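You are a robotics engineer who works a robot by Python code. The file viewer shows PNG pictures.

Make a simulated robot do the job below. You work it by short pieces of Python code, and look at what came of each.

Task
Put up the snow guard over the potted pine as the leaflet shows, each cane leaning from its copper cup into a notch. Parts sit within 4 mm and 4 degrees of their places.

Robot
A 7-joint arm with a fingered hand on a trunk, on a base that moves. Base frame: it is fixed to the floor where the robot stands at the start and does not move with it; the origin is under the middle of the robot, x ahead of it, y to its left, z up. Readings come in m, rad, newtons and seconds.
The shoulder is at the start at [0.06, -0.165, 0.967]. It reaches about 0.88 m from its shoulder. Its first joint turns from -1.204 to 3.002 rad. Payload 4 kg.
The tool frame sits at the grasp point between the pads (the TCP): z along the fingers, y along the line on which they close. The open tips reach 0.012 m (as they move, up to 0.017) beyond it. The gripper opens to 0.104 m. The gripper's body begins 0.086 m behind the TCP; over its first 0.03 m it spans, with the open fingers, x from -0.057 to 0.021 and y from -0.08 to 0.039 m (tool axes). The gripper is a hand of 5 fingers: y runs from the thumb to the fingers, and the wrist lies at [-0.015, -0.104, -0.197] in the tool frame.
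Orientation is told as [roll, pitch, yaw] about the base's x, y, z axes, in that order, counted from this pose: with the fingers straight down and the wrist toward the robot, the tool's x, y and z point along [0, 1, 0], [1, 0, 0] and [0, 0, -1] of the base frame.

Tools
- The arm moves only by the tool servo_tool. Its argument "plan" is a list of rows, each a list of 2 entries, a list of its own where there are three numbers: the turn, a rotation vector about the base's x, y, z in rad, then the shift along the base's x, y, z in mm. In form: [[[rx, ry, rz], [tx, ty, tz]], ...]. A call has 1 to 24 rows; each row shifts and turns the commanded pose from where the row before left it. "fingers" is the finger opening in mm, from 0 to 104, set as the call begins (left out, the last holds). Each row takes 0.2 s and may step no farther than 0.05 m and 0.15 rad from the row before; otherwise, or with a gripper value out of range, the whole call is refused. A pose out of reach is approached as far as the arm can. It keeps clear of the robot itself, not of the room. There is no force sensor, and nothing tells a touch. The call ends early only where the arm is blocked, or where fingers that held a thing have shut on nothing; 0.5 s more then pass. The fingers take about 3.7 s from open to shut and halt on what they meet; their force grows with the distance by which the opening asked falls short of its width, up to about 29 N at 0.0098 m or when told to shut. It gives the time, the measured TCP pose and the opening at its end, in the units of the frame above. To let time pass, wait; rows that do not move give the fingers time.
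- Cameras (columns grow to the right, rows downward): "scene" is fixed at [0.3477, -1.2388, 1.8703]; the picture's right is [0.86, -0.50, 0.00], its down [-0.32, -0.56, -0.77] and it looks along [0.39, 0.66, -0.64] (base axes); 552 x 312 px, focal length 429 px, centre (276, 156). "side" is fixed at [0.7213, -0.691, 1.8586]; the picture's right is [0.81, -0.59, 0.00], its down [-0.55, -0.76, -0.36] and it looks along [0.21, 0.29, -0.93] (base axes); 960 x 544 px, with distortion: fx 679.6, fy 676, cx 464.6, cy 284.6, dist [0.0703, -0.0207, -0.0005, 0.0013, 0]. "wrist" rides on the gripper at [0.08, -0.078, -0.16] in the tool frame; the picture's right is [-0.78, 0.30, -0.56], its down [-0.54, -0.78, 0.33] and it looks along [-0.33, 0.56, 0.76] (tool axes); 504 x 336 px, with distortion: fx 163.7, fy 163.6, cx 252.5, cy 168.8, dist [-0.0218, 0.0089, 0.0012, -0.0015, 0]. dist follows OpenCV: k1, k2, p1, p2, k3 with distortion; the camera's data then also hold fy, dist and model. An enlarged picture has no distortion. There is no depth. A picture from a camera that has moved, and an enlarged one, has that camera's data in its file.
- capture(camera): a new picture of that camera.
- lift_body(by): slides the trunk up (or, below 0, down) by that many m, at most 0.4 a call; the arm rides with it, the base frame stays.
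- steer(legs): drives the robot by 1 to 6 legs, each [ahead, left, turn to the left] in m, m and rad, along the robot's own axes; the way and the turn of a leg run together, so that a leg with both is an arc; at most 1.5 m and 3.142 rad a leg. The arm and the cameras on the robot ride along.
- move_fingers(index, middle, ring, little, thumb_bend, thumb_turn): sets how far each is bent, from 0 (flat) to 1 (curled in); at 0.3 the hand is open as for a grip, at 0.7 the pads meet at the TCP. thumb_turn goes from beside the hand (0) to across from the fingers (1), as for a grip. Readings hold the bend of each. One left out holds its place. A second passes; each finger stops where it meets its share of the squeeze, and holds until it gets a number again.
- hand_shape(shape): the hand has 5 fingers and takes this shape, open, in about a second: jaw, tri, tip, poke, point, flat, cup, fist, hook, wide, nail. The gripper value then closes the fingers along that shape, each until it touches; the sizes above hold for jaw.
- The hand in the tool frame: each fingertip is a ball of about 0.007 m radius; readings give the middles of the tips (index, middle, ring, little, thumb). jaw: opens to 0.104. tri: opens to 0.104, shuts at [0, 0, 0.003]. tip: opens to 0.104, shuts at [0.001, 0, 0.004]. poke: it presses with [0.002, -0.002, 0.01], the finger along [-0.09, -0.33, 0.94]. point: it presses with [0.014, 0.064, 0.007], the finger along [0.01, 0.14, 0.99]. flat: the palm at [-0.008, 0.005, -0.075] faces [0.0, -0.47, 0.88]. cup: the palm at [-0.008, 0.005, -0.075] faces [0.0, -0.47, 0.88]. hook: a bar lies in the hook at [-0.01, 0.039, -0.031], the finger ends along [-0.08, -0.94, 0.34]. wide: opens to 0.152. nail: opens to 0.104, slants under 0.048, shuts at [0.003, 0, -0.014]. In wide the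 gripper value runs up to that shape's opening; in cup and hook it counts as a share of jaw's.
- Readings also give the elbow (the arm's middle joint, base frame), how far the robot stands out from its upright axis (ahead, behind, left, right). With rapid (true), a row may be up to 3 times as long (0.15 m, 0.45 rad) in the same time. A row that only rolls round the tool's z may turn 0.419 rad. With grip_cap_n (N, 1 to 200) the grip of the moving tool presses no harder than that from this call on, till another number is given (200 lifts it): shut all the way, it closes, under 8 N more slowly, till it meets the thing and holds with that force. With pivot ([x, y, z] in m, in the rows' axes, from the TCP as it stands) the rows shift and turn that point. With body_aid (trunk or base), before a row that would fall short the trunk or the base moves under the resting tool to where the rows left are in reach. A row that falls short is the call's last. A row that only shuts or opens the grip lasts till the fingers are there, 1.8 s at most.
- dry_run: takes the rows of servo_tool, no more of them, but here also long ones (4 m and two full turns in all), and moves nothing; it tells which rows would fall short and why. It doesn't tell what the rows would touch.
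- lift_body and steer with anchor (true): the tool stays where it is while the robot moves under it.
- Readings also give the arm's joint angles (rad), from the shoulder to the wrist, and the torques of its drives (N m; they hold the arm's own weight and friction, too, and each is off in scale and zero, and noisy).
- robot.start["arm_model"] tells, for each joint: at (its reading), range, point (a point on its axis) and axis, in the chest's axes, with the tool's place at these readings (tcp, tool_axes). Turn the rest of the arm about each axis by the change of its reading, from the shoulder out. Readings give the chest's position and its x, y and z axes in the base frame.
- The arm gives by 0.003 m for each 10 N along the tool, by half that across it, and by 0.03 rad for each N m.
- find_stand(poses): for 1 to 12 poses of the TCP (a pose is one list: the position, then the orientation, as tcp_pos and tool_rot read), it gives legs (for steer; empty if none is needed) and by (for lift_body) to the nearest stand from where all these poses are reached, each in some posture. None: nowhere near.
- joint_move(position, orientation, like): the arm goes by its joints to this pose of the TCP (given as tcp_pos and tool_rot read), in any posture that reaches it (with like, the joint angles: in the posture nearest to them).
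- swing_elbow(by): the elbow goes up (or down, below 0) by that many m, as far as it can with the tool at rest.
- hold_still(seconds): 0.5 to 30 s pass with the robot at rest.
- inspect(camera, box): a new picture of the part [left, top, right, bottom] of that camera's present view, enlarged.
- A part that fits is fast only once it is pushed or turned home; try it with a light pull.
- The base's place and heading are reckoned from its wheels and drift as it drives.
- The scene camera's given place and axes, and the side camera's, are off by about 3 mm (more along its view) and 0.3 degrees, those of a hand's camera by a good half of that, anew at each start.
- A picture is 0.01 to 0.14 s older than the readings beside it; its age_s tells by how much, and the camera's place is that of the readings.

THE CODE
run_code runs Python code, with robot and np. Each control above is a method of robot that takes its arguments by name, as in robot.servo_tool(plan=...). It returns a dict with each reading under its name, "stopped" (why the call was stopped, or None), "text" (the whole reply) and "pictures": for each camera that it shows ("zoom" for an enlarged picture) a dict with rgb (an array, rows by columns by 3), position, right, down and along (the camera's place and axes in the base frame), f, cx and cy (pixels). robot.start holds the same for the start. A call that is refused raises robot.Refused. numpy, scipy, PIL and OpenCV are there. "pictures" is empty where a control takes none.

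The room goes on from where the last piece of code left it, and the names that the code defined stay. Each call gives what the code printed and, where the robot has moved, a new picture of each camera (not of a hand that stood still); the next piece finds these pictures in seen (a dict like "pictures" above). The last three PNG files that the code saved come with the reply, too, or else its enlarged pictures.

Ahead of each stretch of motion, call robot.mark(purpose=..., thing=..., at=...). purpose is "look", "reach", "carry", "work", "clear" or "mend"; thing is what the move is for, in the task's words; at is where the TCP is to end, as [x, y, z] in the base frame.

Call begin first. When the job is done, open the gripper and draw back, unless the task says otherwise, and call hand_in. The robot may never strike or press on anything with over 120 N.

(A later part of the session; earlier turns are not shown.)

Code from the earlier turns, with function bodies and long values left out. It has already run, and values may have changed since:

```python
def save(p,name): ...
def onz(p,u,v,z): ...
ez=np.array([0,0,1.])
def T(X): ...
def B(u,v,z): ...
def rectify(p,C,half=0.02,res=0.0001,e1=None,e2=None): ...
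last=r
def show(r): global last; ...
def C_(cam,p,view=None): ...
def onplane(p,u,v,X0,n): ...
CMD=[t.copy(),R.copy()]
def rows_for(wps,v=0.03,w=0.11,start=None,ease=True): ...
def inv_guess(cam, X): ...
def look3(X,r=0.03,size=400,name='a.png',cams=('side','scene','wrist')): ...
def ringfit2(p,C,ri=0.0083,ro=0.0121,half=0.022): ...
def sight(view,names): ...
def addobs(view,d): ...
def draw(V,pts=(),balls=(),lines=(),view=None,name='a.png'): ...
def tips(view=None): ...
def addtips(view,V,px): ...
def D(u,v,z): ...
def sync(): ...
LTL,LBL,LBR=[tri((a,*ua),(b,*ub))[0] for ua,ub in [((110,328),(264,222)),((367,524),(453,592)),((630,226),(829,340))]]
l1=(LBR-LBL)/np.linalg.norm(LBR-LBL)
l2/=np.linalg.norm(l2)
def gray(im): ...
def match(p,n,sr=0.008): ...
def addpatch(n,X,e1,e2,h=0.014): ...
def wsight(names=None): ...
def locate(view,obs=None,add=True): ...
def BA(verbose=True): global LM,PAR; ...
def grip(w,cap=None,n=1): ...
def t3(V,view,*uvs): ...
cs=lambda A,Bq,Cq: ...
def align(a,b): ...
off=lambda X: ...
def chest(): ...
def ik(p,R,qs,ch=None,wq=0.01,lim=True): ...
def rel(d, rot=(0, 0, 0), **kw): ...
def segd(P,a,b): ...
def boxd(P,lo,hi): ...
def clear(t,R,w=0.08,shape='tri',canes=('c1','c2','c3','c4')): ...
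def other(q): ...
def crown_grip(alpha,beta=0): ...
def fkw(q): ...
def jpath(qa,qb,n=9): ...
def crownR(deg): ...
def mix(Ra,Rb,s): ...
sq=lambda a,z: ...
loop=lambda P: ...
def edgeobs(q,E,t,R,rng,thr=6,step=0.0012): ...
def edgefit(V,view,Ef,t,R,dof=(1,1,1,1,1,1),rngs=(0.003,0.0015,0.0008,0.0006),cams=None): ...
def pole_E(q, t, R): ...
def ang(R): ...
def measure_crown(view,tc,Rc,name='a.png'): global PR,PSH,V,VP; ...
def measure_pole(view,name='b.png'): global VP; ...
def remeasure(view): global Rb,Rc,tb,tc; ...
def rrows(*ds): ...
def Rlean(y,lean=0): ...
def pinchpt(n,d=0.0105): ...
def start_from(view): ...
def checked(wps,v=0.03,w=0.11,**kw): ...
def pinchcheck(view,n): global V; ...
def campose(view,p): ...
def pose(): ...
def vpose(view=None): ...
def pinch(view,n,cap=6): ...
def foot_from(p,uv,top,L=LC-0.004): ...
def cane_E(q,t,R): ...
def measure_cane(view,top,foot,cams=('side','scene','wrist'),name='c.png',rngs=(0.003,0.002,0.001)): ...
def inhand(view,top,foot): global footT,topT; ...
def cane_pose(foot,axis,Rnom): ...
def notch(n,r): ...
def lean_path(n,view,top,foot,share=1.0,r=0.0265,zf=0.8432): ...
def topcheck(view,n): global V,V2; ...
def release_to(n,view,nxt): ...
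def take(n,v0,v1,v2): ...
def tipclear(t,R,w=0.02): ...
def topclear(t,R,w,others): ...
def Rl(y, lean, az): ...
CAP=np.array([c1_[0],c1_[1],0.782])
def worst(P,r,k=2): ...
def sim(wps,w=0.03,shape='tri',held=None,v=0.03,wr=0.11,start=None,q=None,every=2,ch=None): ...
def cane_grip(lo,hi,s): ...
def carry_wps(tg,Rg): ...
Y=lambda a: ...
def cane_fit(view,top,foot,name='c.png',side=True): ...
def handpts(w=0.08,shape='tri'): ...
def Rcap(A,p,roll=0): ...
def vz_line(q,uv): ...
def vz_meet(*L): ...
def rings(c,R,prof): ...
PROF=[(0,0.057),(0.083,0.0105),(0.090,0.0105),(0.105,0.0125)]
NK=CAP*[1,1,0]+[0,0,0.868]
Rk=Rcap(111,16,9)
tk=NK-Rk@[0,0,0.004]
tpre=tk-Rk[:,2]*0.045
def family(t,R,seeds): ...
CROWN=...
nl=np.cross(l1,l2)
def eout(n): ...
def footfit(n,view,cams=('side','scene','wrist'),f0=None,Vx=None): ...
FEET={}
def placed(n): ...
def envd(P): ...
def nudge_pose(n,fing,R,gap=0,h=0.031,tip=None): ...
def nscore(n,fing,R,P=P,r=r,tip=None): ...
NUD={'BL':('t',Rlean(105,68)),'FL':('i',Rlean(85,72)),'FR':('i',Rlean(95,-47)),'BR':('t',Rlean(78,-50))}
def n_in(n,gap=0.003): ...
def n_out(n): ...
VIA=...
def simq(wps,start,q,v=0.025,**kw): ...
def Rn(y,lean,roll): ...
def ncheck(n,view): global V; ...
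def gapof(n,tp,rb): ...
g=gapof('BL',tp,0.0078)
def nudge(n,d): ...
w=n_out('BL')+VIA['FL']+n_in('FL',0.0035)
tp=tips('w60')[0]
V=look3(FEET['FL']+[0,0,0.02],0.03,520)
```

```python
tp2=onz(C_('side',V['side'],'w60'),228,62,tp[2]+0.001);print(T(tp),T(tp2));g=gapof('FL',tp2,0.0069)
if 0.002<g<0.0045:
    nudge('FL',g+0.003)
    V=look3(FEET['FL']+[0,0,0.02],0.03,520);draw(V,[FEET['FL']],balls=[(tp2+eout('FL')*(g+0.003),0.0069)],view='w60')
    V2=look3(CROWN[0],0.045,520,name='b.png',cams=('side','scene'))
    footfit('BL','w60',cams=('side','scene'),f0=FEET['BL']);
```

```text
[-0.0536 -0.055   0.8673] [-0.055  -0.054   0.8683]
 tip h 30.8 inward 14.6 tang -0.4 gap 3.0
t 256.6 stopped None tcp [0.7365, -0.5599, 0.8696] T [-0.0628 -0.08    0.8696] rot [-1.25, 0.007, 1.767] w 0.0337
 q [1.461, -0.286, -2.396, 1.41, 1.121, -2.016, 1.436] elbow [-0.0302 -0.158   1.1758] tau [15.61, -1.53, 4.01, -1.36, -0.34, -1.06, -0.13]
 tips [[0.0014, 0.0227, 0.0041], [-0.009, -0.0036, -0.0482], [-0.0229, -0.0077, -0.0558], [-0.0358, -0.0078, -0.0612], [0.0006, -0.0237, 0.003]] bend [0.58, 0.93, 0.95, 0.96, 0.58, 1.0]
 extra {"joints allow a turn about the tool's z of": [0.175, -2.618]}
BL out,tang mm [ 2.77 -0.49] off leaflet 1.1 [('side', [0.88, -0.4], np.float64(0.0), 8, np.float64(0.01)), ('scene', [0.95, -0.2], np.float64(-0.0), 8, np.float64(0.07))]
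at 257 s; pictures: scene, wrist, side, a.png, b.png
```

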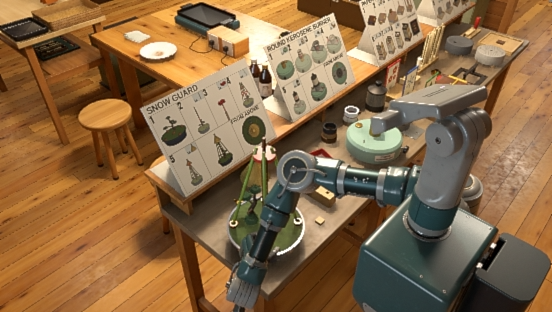

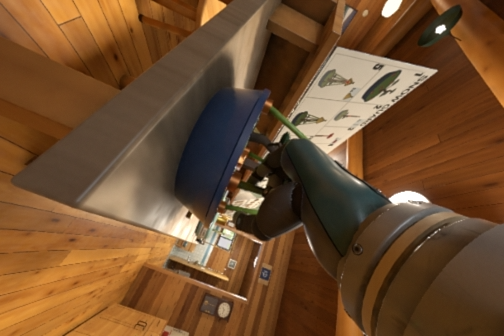

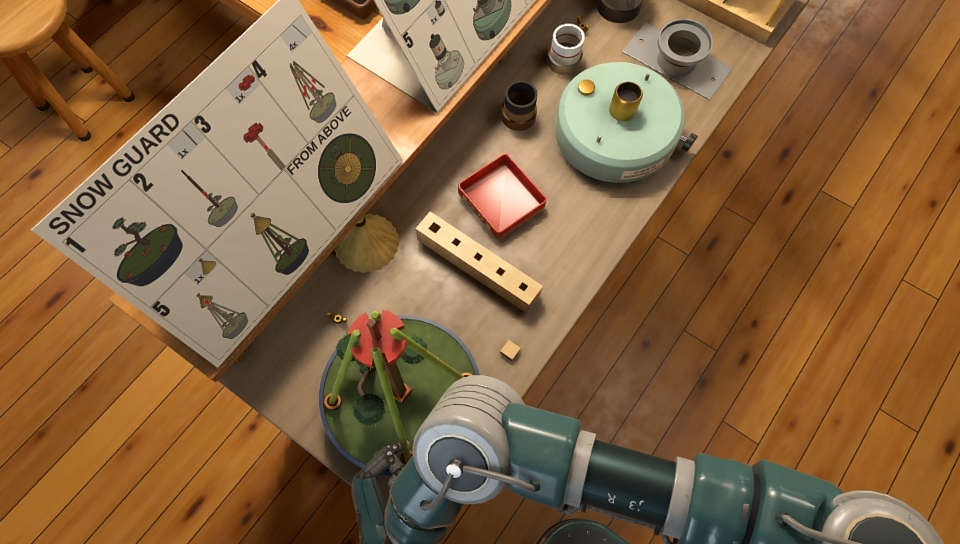

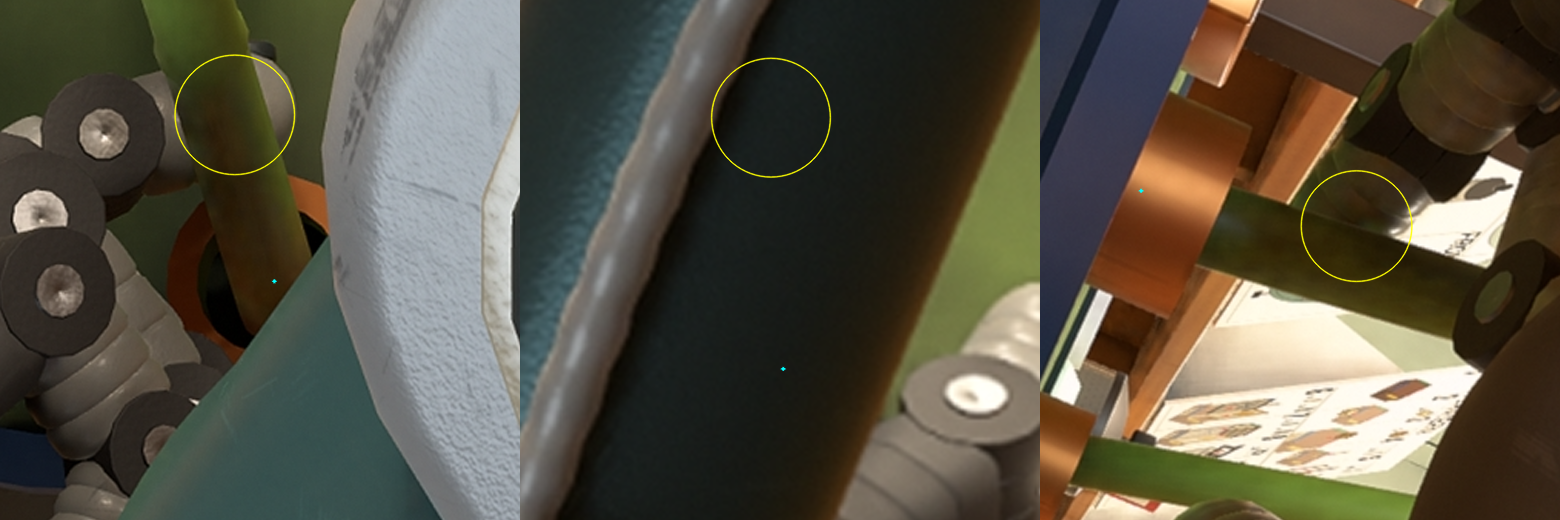

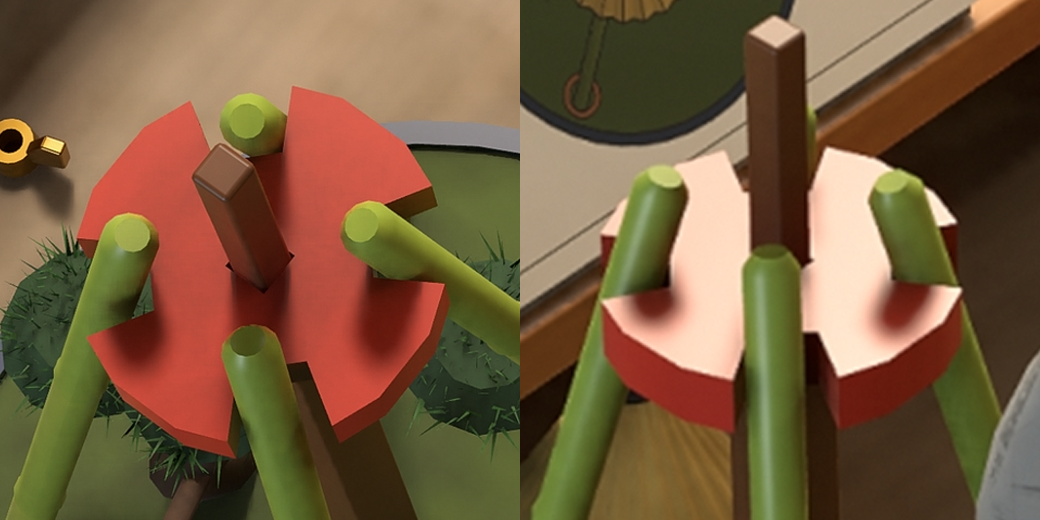

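```python
FEET['FL']=FEET['FL']+eout('FL')*0.0032
w=n_out('FL')+VIA['FR']+n_in('FR',0.0035)
simq(w,tuple(CMD),np.array(last['joint angles']))
robot.mark(purpose='mend',thing='cane',at=w[-1][0].tolist())
print(len(rows_for(w[:-2],0.028,0.125)[0]))
checked(w[:-2],v=0.028,w=0.125)
PAR['w61']=np.zeros(6)
V=look3(FEET['FL']+[0,0,0.005],0.025,520,cams=('side','scene'));draw(V,[FEET['FL']],view='w61');
simq(w[-2:],tuple(CMD),np.array(last['joint angles']));print(T(CMD[0]))
```

```text
rows 26 q [ 1.05  1.29 -1.73  2.    0.24 -0.12  1.97] elbow [ 0.39 -0.38  1.17] 
  min [ 1.05 -0.37 -2.57  1.28  0.18 -2.01  1.35  0.  ] max [ 1.84  1.45 -1.73  2.4   1.15  0.    2.05  0.01] step 0.17
   {'FL': (0, 2, [-0.064, -0.081, 0.871]), 'FR': (3, 2, [0.057, -0.077, 0.871]), 'tree': (18, 0, [0.065, -0.071, 0.879]), 'pot': (16, 15, [0.057, -0.077, 0.871]), 'cups': (11, 2, [-0.064, -0.081, 0.871])}
23
t 262.1 stopped None tcp [0.8812, -0.504, 0.9022] T [ 0.0918 -0.0671  0.9022] rot [0.791, -0.003, 1.823] w 0.0337
 q [1.485, 1.335, -2.131, 1.993, 0.679, -0.031, 1.613] elbow [ 0.4024 -0.3875  1.2082] tau [9.26, 1.73, 6.54, 1.37, -0.05, 0.81, -0.17]
 tips [[0.0014, 0.0227, 0.0041], [-0.009, -0.0036, -0.0482], [-0.0229, -0.0077, -0.0558], [-0.0358, -0.0078, -0.0612], [0.0006, -0.0237, 0.003]] bend [0.58, 0.93, 0.95, 0.96, 0.58, 1.0]
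 extra {"joints allow a turn about the tool's z of": [3.142, -6.283]}
 err mm [ 1.88    2.9514 -1.0932] deg [0.0866 0.3536 0.0893]
 rows 3 q [ 0.96  1.28 -1.63  2.    0.4  -0.14  1.79] elbow [ 0.4  -0.39  1.16] 
  min [ 0.96  1.28 -2.14  1.99  0.4  -0.14  1.61  0.  ] max [ 1.49  1.34 -1.63  2.    0.68 -0.04  1.79  0.  ] step 0.14
   {'FR': (2, 2, [0.059, -0.075, 0.874]), 'tree': (18, 0, [0.064, -0.071, 0.879]), 'pot': (16, 15, [0.057, -0.077, 0.871]), 'cups': (13, 2, [0.057, -0.077, 0.871])}
[ 0.0891 -0.0694  0.9033]
at 262 s; pictures: scene, wrist, side, a.png
```

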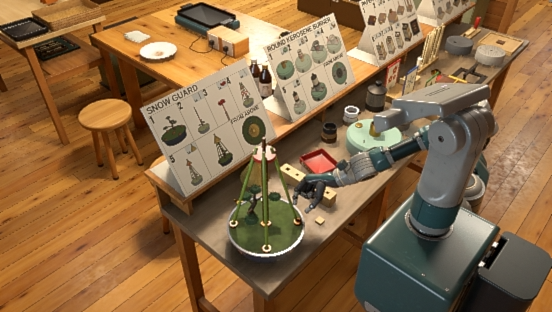

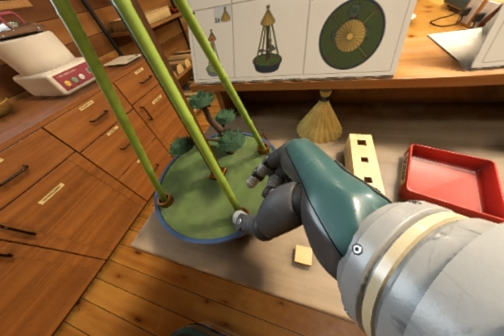

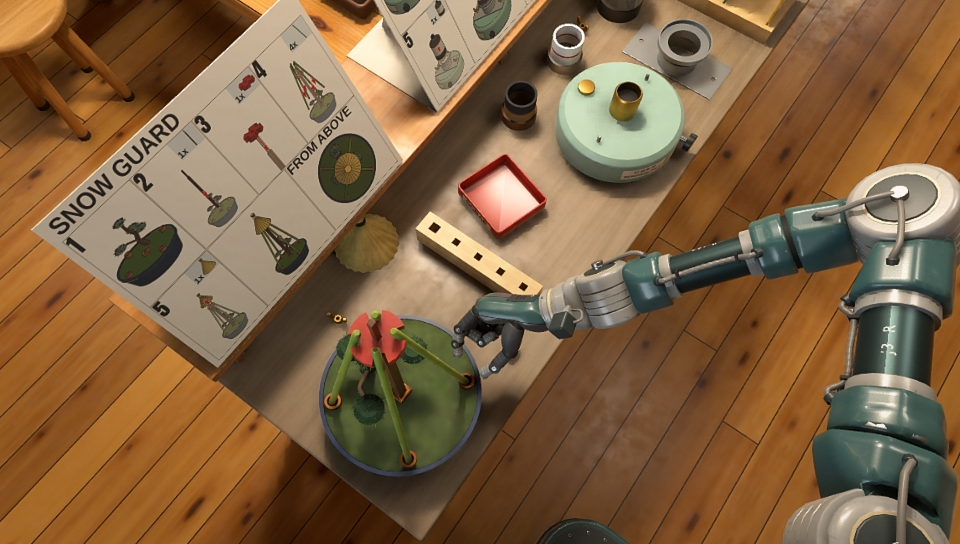

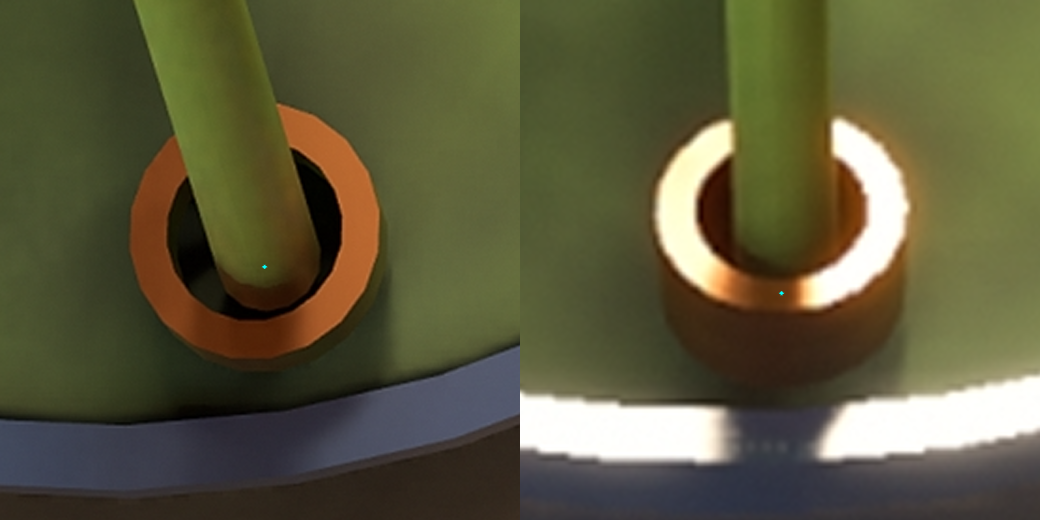

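```python
locate('w61',add=False)
for n in ('FL','BR'):FEET[n],im=footfit(n,'w61',f0=FEET[n])
start_from('w61');print(T(CMD[0]))
checked(w[-2:],v=0.014)
locate('w62',add=False);tp=tips('w62')[0];g=gapof('FR',tp,0.0069)
V=look3(FEET['FR']+[0,0,0.02]-eout('FR')*0.01,0.03,520);draw(V,[FEET['FR']],balls=[(tp,0.0069)],view='w62');
```

```text
w61 corr mm/mrad [-1.5282  0.5025  0.3462  1.0027  0.0801  1.7899] {'L08': 0.02, 'L13': 0.07, 'L14': 0.03, 'BL': 1.56, 'BR': 0.19, 'FR': 0.14, 'FL': 0.26}
FL out,tang mm [2.39 0.27] off leaflet 1.4 [('side', [0.17, -0.98], np.float64(-0.06), 9, np.float64(0.03)), ('scene', [-0.01, -1.0], np.float64(0.06), 11, np.float64(0.08)), ('wrist', [0.95, 0.17], np.float64(0.01), 11, np.float64(0.12))]
BR out,tang mm [ 2.06 -0.55] off leaflet 1.8 [('wrist', [-0.95, 0.18], np.float64(-0.0), 4, np.float64(0.12))]
[ 0.0896 -0.067   0.9024]
t 263.7 stopped None tcp [0.8523, -0.524, 0.8714] T [ 0.0584 -0.0781  0.8714] rot [0.782, -0.001, 1.82] w 0.0337
 q [0.92, 1.288, -1.583, 2.016, 0.424, -0.161, 1.754] elbow [ 0.3969 -0.3911  1.1574] tau [9.77, 6.4, 6.6, 2.74, -0.05, 0.74, -0.19]
 tips [[0.0014, 0.0227, 0.0041], [-0.009, -0.0036, -0.0482], [-0.0229, -0.0077, -0.0558], [-0.0358, -0.0078, -0.0612], [0.0006, -0.0237, 0.003]] bend [0.58, 0.93, 0.95, 0.96, 0.58, 1.0]
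 extra {"joints allow a turn about the tool's z of": [2.618, -6.283]}
 err mm [ 1.5731 -0.4373 -0.0734] deg [ 0.1037 -0.1745 -0.0832]
w62 corr mm/mrad [-1.6365  1.3195 -0.5186  0.8273 -1.4282 -0.5507] {'L13': 0.09, 'BL': 0.19, 'BR': 0.13, 'FR': 0.15, 'FL': 0.04}
 tip h 31.9 inward 14.0 tang -1.5 gap 2.5
at 264 s; pictures: scene, wrist, side, a.png
```

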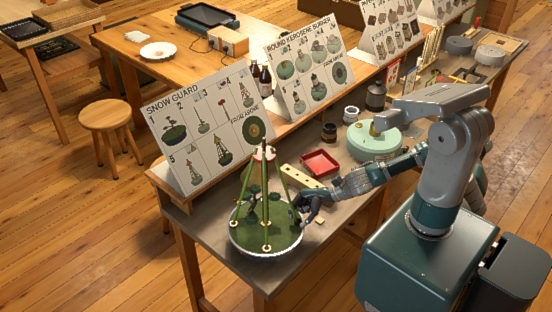

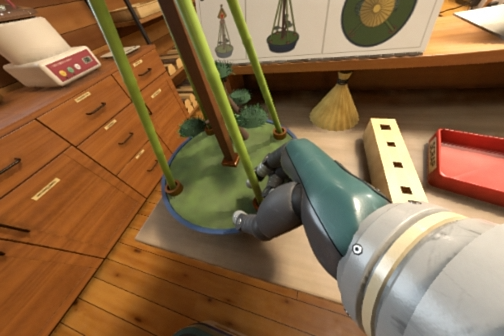

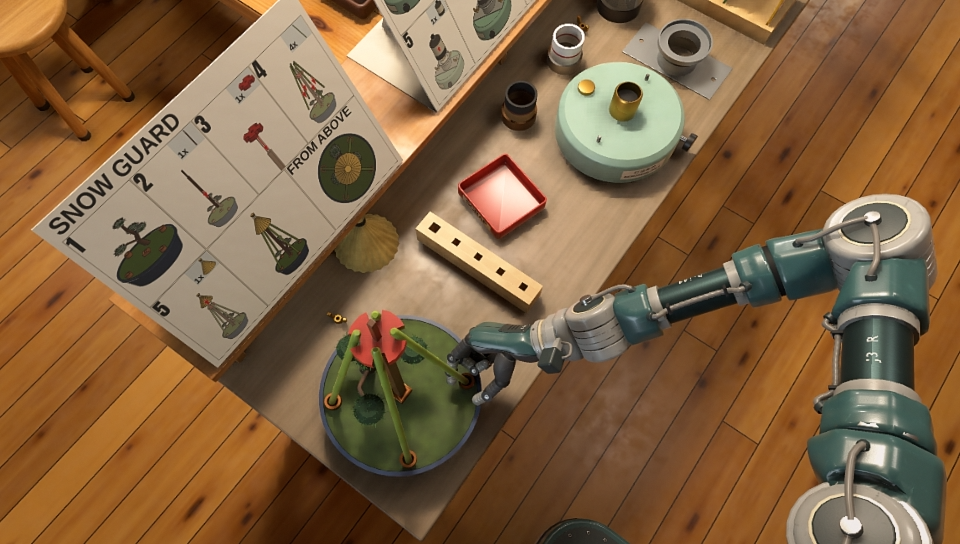

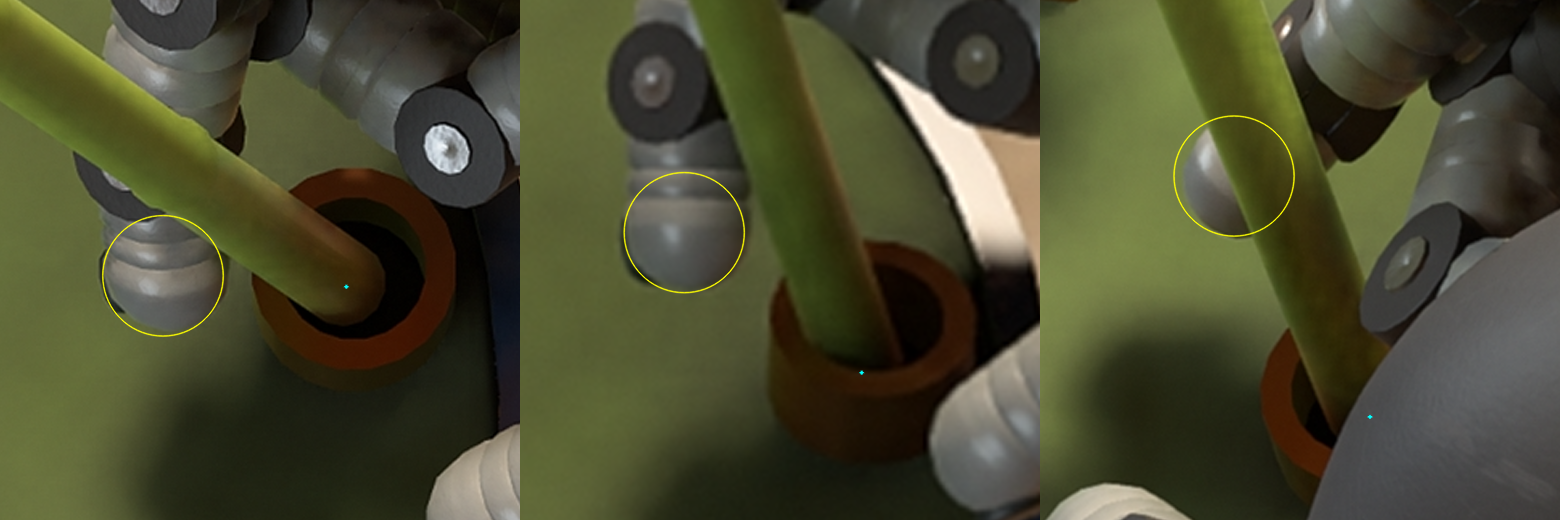

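```python
nudge('FR',0.0053)
locate('w63',add=False);ims=[]
FEET['FR']=FEET['FR']+eout('FR')*0.003
for n in ('FR','BR'):FEET[n],im=footfit(n,'w63',f0=FEET[n]);ims.append(im)
save(np.vstack(ims),'c.png');CROWN=measure_crown('w63',*CROWN)
```

```text
t 264.8 stopped None tcp [0.857, -0.5275, 0.8714] T [ 0.0619 -0.0828  0.8714] rot [0.785, -0.001, 1.819] w 0.0337
 q [0.901, 1.302, -1.573, 2.025, 0.412, -0.152, 1.758] elbow [ 0.3986 -0.3979  1.1575] tau [9.58, 6.84, 6.12, 2.14, 0.0, 0.81, -0.24]
 tips [[0.0014, 0.0227, 0.0041], [-0.009, -0.0036, -0.0482], [-0.0229, -0.0077, -0.0558], [-0.0358, -0.0078, -0.0612], [0.0006, -0.0237, 0.003]] bend [0.58, 0.93, 0.95, 0.96, 0.58, 1.0]
 extra {"joints allow a turn about the tool's z of": [2.618, -6.283]}
w63 corr mm/mrad [-0.7366 -0.3507 -0.6836  0.9631 -1.694   1.0691] {'L13': 0.1, 'BL': 0.13, 'BR': 0.11, 'FR': 0.14, 'FL': 0.05}
FR out,tang mm [ 3.38 -0.64] off leaflet 0.8 [('side', [-0.68, -0.71], np.float64(-0.28), 10, np.float64(0.04)), ('scene', [-0.95, -0.18], np.float64(0.16), 10, np.float64(0.07)), ('wrist', [-0.22, -0.97], np.float64(0.18), 11, np.float64(0.14))]
BR out,tang mm [ 2.3  -0.64] off leaflet 1.6 [('wrist', [-0.89, 0.37], np.float64(0.0), 10, np.float64(0.22))]
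  fit {'side': (189, 213, 0.04), 'scene': (172, 195, 0.07)}
crown top [ 0.0004 -0.0005  1.132 ] lean u,v -0.29 -0.40 yaw -179.99 hole bottom [ 0.0004 -0.0004  1.12  ]
at 265 s; pictures: scene, wrist, side, c.png, a.png
```

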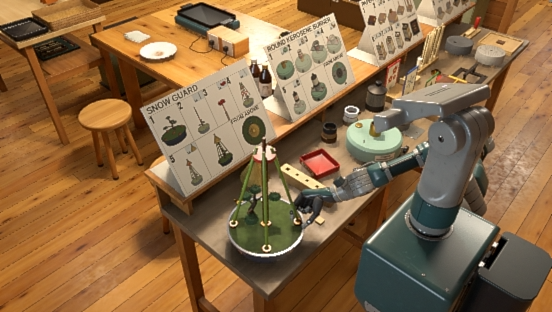

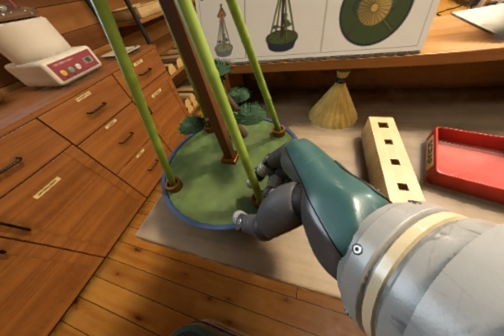

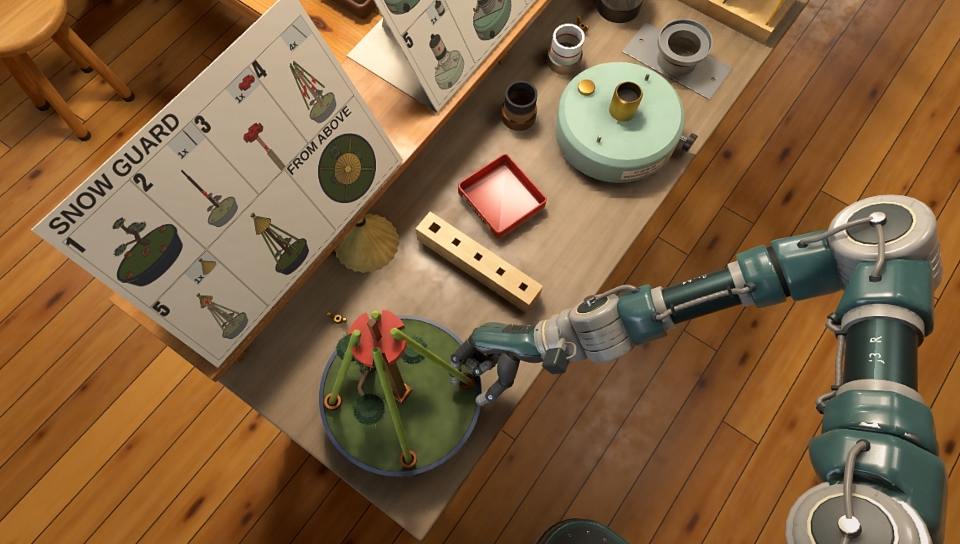

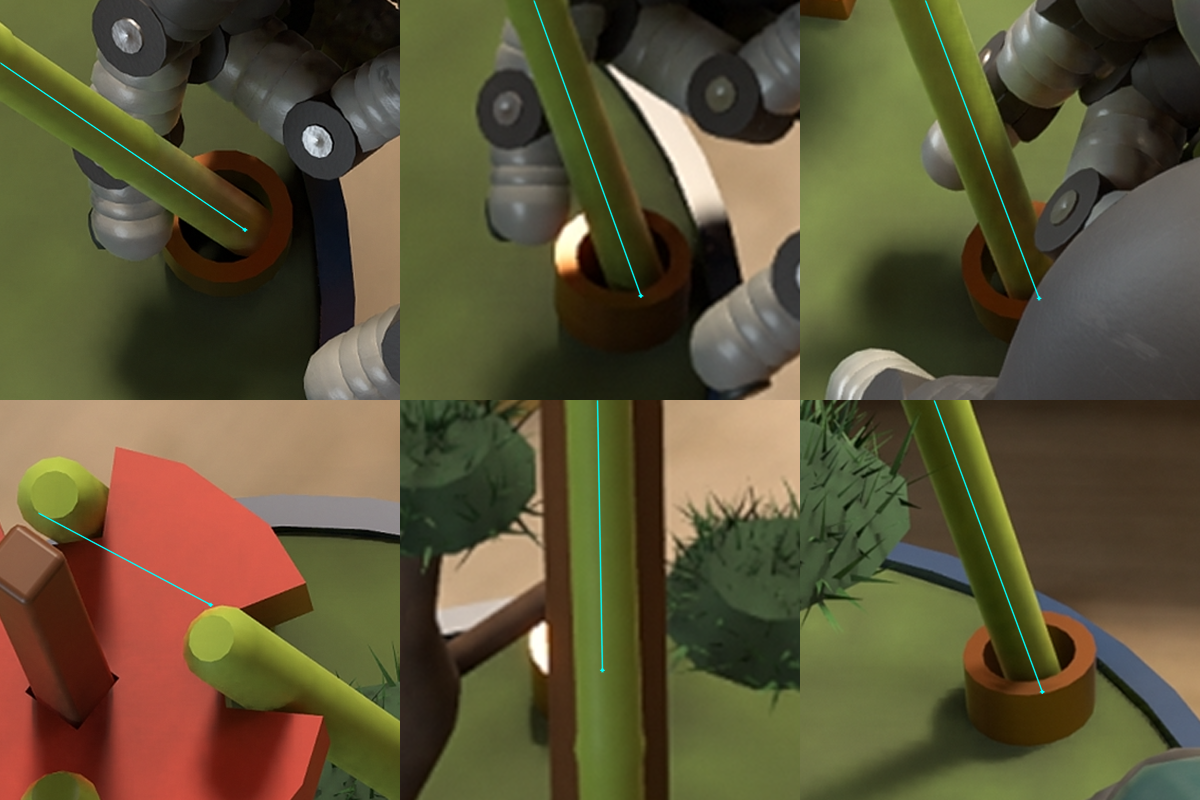

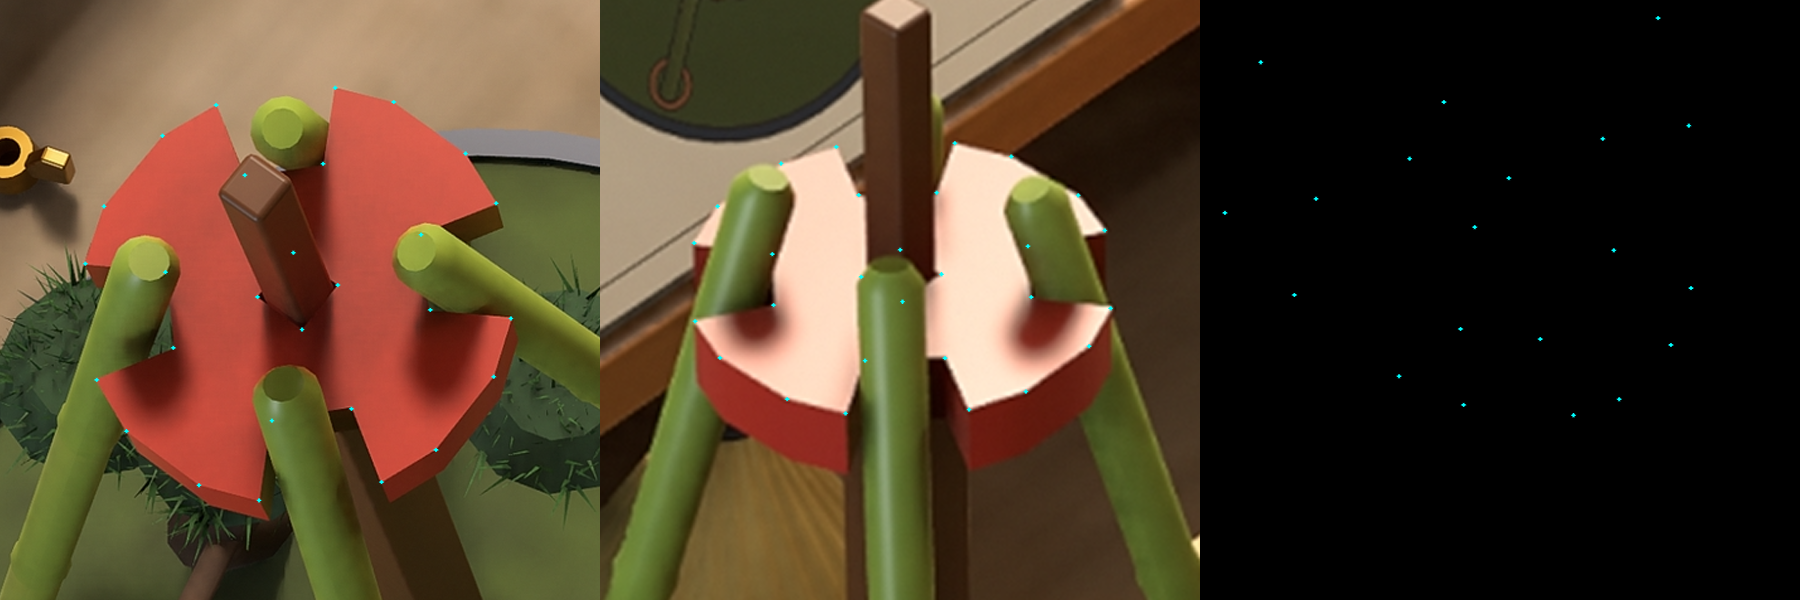

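```python
V=look3(CAP+[0,0,0.045],0.08,520);draw(V,lines=rings(CAP,np.eye(3),PROF),view='w63')
V2=look3(B(0.245,0.145,0.827),0.04,450,name='b.png');draw(V2,[B(0.235,0.156,0.827),B(0.272,0.156,0.827)],view='w63',name='b.png')
r_=robot.inspect(camera='side',box=[235,195,325,285]);q=C_('side',r_['pictures']['zoom'],'w63')
Cc=onplane(q,470,310,LBL,nl);im,n_=rectify(q,Cc,0.062,0.0001,e1=l1,e2=l2);save(im,'c.png')
start_from('w63')
wC=n_out('FR')+[(B(0.135,-0.03,0.92),Rlean(70,-44)),(B(0.185,0.10,0.93),Rlean(40,-54)),(B(0.2,0.16,0.905),Rcap(115,19,17)),(tpre,Rk)]
simq(wC,tuple(CMD),np.array(last['joint angles']));sim(wC,w=0.033,shape='tip',v=0.022,every=2);
```

```text
rows 18 q [ 0.55  0.7  -0.83  1.38 -0.41 -0.74  3.  ] elbow [ 0.28 -0.33  1.  ] 
  min [ 0.55  0.7  -2.15  1.38 -0.41 -0.78  1.6   0.  ] max [ 1.5   1.41 -0.83  2.03  0.68 -0.03  3.    0.01] step 0.17
   {'FR': (0, 2, [0.06, -0.084, 0.871]), 'tree': (22, 0, [0.065, -0.076, 0.877]), 'pot': (15, 15, [0.06, -0.084, 0.871]), 'rack': (12, 8, [0.195, 0.178, 0.882]), 'cups': (10, 2, [0.06, -0.084, 0.871]), 'shelf': (18, 2, [0.195, 0.178, 0.882])}
0 [ 0.06  -0.084  0.871] [ 0.91  1.3  -1.59  2.02  0.42 -0.14  1.75]  [('FR', (1, 2)), ('cups', (10, 2))] | 
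2 [ 0.072 -0.074  0.884] [ 1.12  1.32 -1.78  2.    0.55 -0.1   1.68]  [('FR', (4, 2)), ('cups', (23, 2))] | 
4 [ 0.104 -0.067  0.909] [ 1.34  1.39 -1.95  2.03  0.58 -0.11  1.73]  [('FR', (33, 15)), ('tree', (43, 1))] | 
6 [ 0.134 -0.032  0.92 ] [ 1.19  1.4  -1.74  2.03  0.33 -0.29  2.07]  [('FR', (52, 15)), ('tree', (62, 2))] | 
8 [0.152 0.008 0.925] [ 1.1   1.35 -1.62  1.96  0.17 -0.39  2.33]  [('tree', (62, 15)), ('pot', (70, 15))] | 
10 [0.169 0.053 0.928] [ 1.06  1.26 -1.55  1.87  0.1  -0.49  2.5 ]  [('tree', (79, 15)), ('pot', (79, 15))] | 
12 [0.183 0.092 0.93 ] [ 1.03  1.17 -1.49  1.79  0.06 -0.62  2.63]  [('rack', (83, 8)), ('shelf', (91, 1))] | 
14 [0.191 0.12  0.927] [ 0.98  1.09 -1.42  1.71  0.01 -0.69  2.82]  [('shelf', (67, 2)), ('leaf', (72, 2))] | 
16 [0.196 0.142 0.917] [ 0.88  1.   -1.31  1.62 -0.05 -0.75  3.  ]  [('shelf', (47, 2)), ('leaf', (49, 2))] | 
18 [0.2   0.165 0.9  ] [ 0.65  0.84 -0.98  1.5  -0.17 -0.78  3.  ]  [('shelf', (27, 2)), ('rack', (31, 8))] | 
20 [0.195 0.178 0.882] [ 0.55  0.7  -0.83  1.38 -0.41 -0.74  3.  ]  [('rack', (12, 8)), ('shelf', (18, 2))] |
at 265 s; pictures: a.png, b.png, c.png
```

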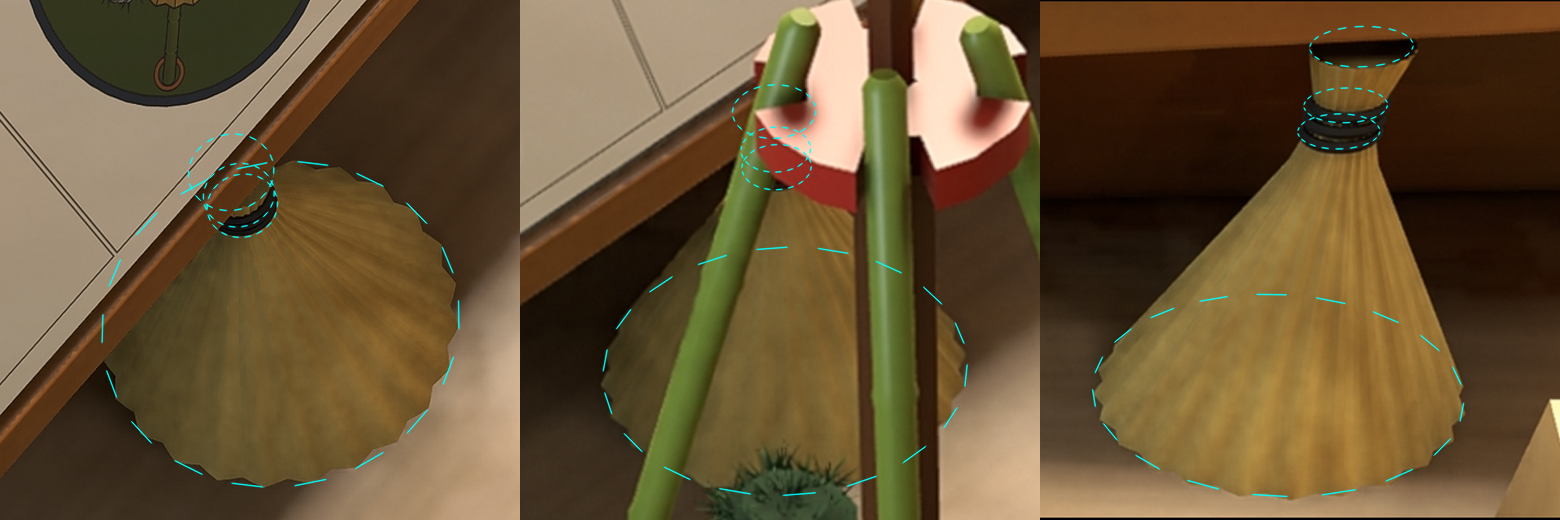

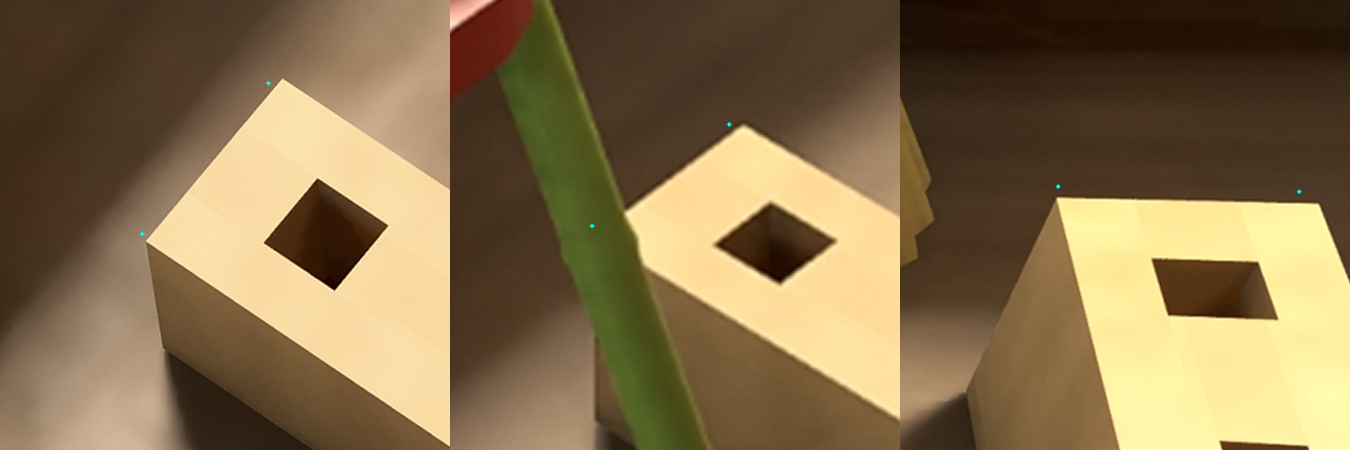

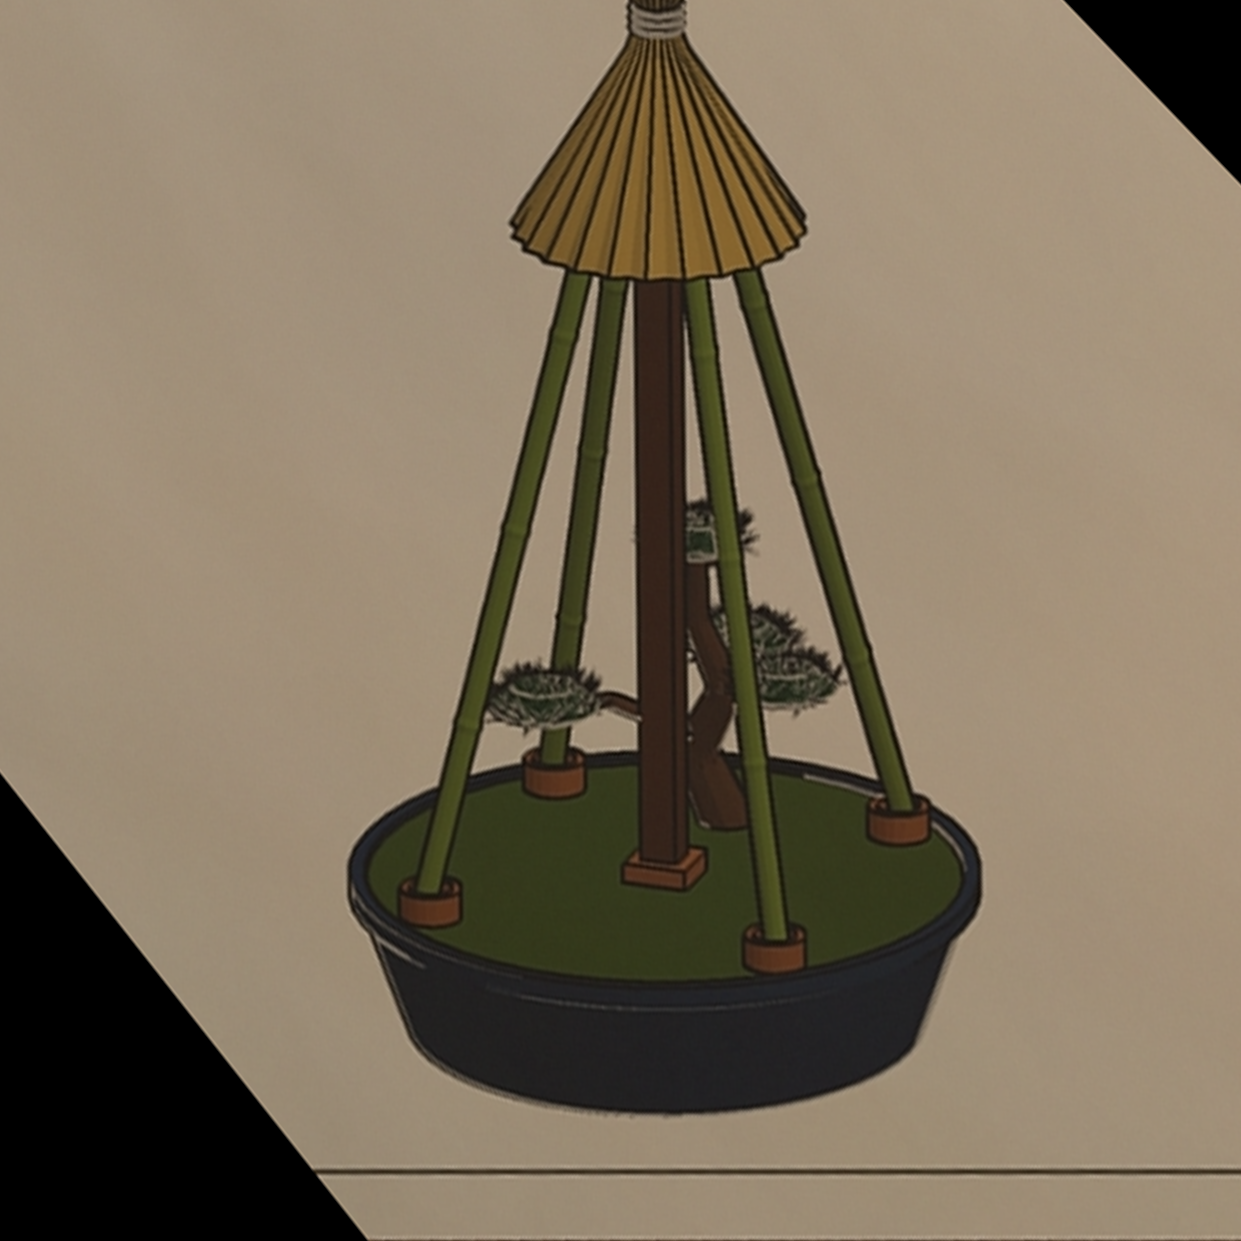

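```python
robot.mark(purpose='reach',thing='straw cap',at=tk.tolist())
checked(wC,v=0.02)
locate('w64',add=False);t,R=vpose('w64');print(T(t),'neck in tool',R.T@(NK-t)*1000)
tp=tips('w64')
V=look3(NK*0.5+t*0.5,0.06,520);draw(V,balls=[(tp[0],0.0069),(tp[4],0.0078)],lines=rings(CAP,np.eye(3),PROF[1:]),view='w64');
P,r=handpts(0.0327,'tip');V2=look3(t+R@[-0.01,0.01,-0.04],0.08,520,name='b.png');draw(V2,balls=[(t+R@P[i],r[i]) for i in (0,6,13,56,62)],view='w64',name='b.png');
```

```text
t 270.4 stopped None tcp [0.9123, -0.2394, 0.8827] T [0.1962 0.178  0.8827] rot [1.29, 0.153, 0.606] w 0.0337
 q [0.461, 0.625, -0.641, 1.396, -0.424, -0.705, 2.845] elbow [ 0.2649 -0.3391  0.9824] tau [14.77, 6.79, 5.52, 5.26, -0.62, 0.19, -0.22]
 tips [[0.0014, 0.0227, 0.0041], [-0.009, -0.0036, -0.0482], [-0.0229, -0.0077, -0.0558], [-0.0358, -0.0078, -0.0612], [0.0006, -0.0237, 0.003]] bend [0.58, 0.93, 0.95, 0.96, 0.58, 1.0]
 extra {"joints allow a turn about the tool's z of": [2.443, -0.524]}
 err mm [1.2937 0.2569 1.1938] deg [ 0.0146  0.1533 -0.1557]
w64 corr mm/mrad [ 0.574   0.0898 -0.0426  0.2773 -0.0781  0.1099] {'L10': 0.07, 'L11': 0.05, 'L13': 0.07, 'L14': 0.06}
[0.1945 0.1787 0.8825] neck in tool [-1.1547  0.3598 48.6675]
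at 270 s; pictures: scene, wrist, side, a.png, b.png
```

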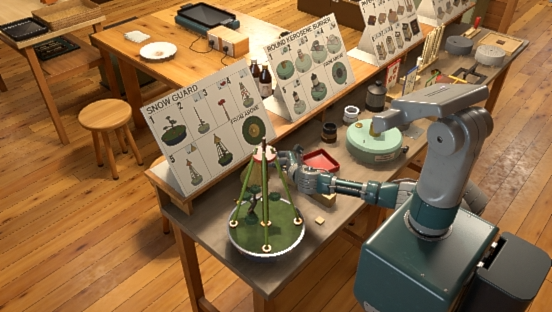

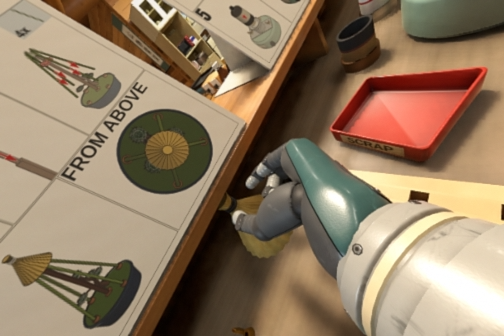

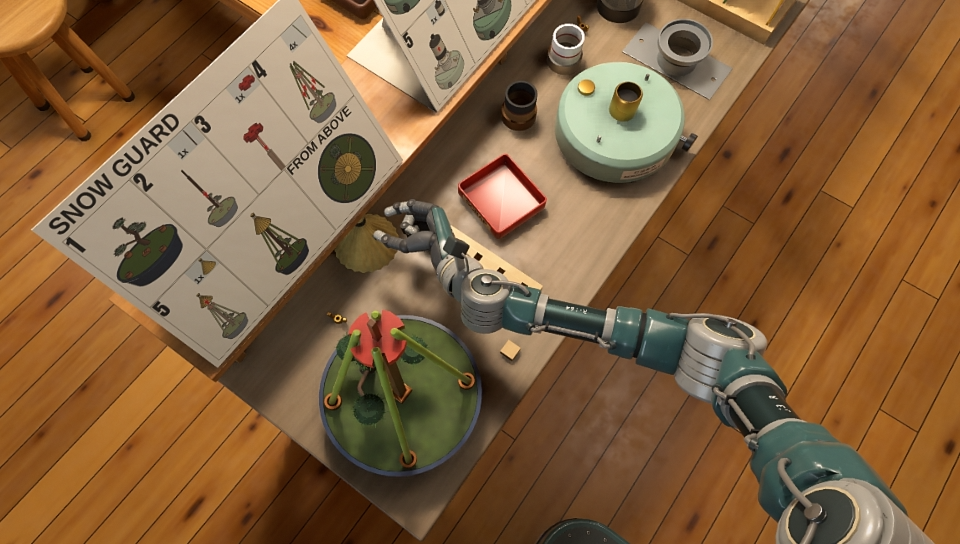

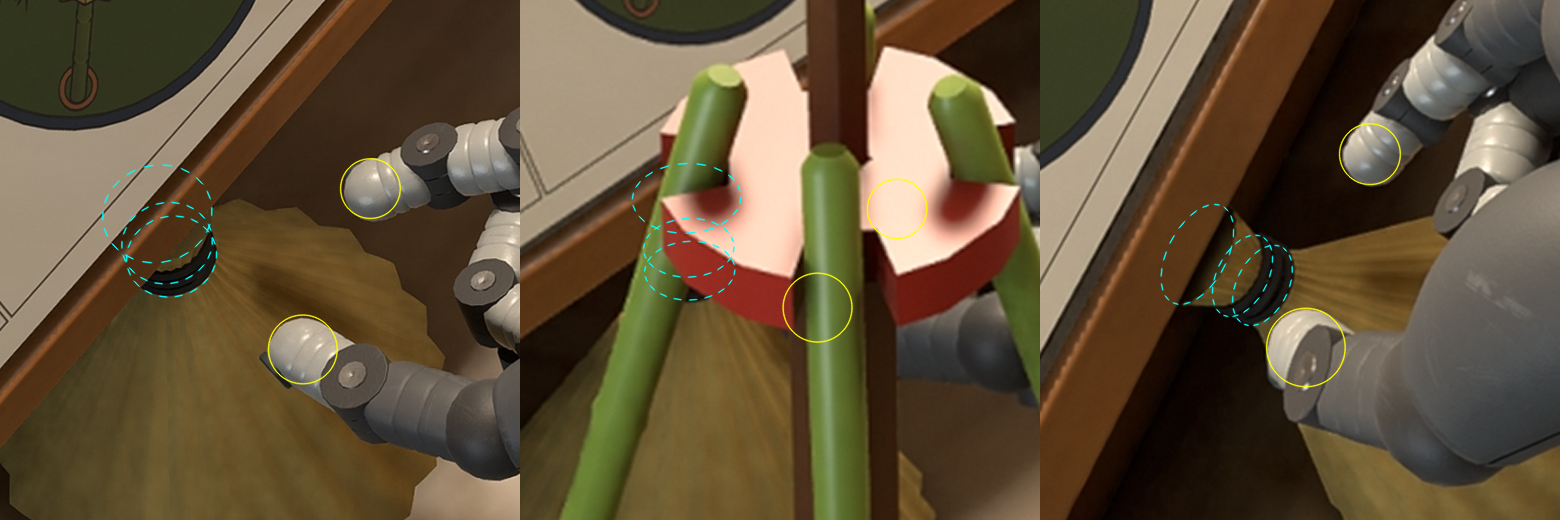

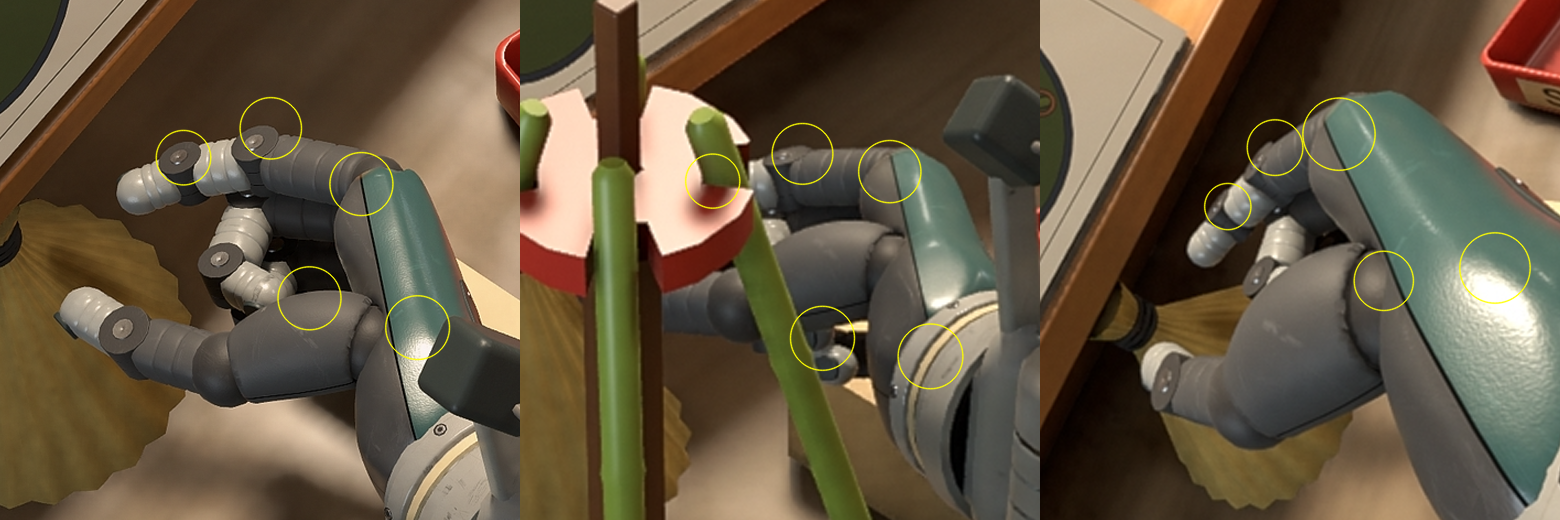

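```python
pipw=t3(V2,'w64',(254,141),(786,156),None);print('PIP screw in tool',R.T@(pipw-t)*1000)
Rk=Rcap(111,16,7);tk=NK-Rk@[0.0008,-0.0004,0.0032]
CAPON=False;print(worst(tk+P@Rk.T,r,5))
start_from('w64');checked([(tk,Rk)],v=0.012)
locate('w65',add=False);t,R=vpose('w65');print(T(t),'neck in tool',R.T@(NK-t)*1000)
tp=tips('w65');print(T(tp[[0,4]]))
V=look3(NK,0.04,700,cams=('side','wrist'));draw(V,balls=[(tp[0],0.0069),(tp[4],0.0078)],lines=rings(CAP,np.eye(3),PROF[1:]),view='w65');
```

```text
[0.2436 0.1643 0.8959] res [0.0879 0.0879]
PIP screw in tool [ 10.8199  39.4649 -33.5098]
[('shelf', (5, 0)), ('rack', (9, 10)), ('tree', (22, 17)), ('pot', (22, 17)), ('trunk', (38, 17))]
t 272.0 stopped None tcp [0.8856, -0.2028, 0.8681] T [0.1809 0.2207 0.8681] rot [1.286, 0.112, 0.613] w 0.0337
 q [0.503, 0.41, -0.466, 1.171, -0.559, -0.564, 2.698] elbow [ 0.2024 -0.3108  0.9591] tau [15.07, 4.06, 4.13, 5.85, -0.6, 0.37, -0.24]
 tips [[0.0014, 0.0227, 0.0041], [-0.009, -0.0036, -0.0482], [-0.0229, -0.0077, -0.0558], [-0.0358, -0.0078, -0.0612], [0.0006, -0.0237, 0.003]] bend [0.58, 0.93, 0.95, 0.96, 0.58, 1.0]
 extra {"joints allow a turn about the tool's z of": [2.443, -0.349]}
 err mm [0.9313 1.8671 0.0281] deg [ 0.0141 -0.3703 -0.2774]
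w65 corr mm/mrad [-0.5755  0.313   1.0418  0.1928 -0.8918  0.0925] {'L10': 0.03, 'L11': 0.08, 'L13': 0.03}
[0.1785 0.2202 0.8689] neck in tool [-0.2542  0.275   2.1628]
[[0.1984 0.2316 0.8665]
 [0.1552 0.2154 0.8713]]
at 272 s; pictures: scene, wrist, side, a.png
```

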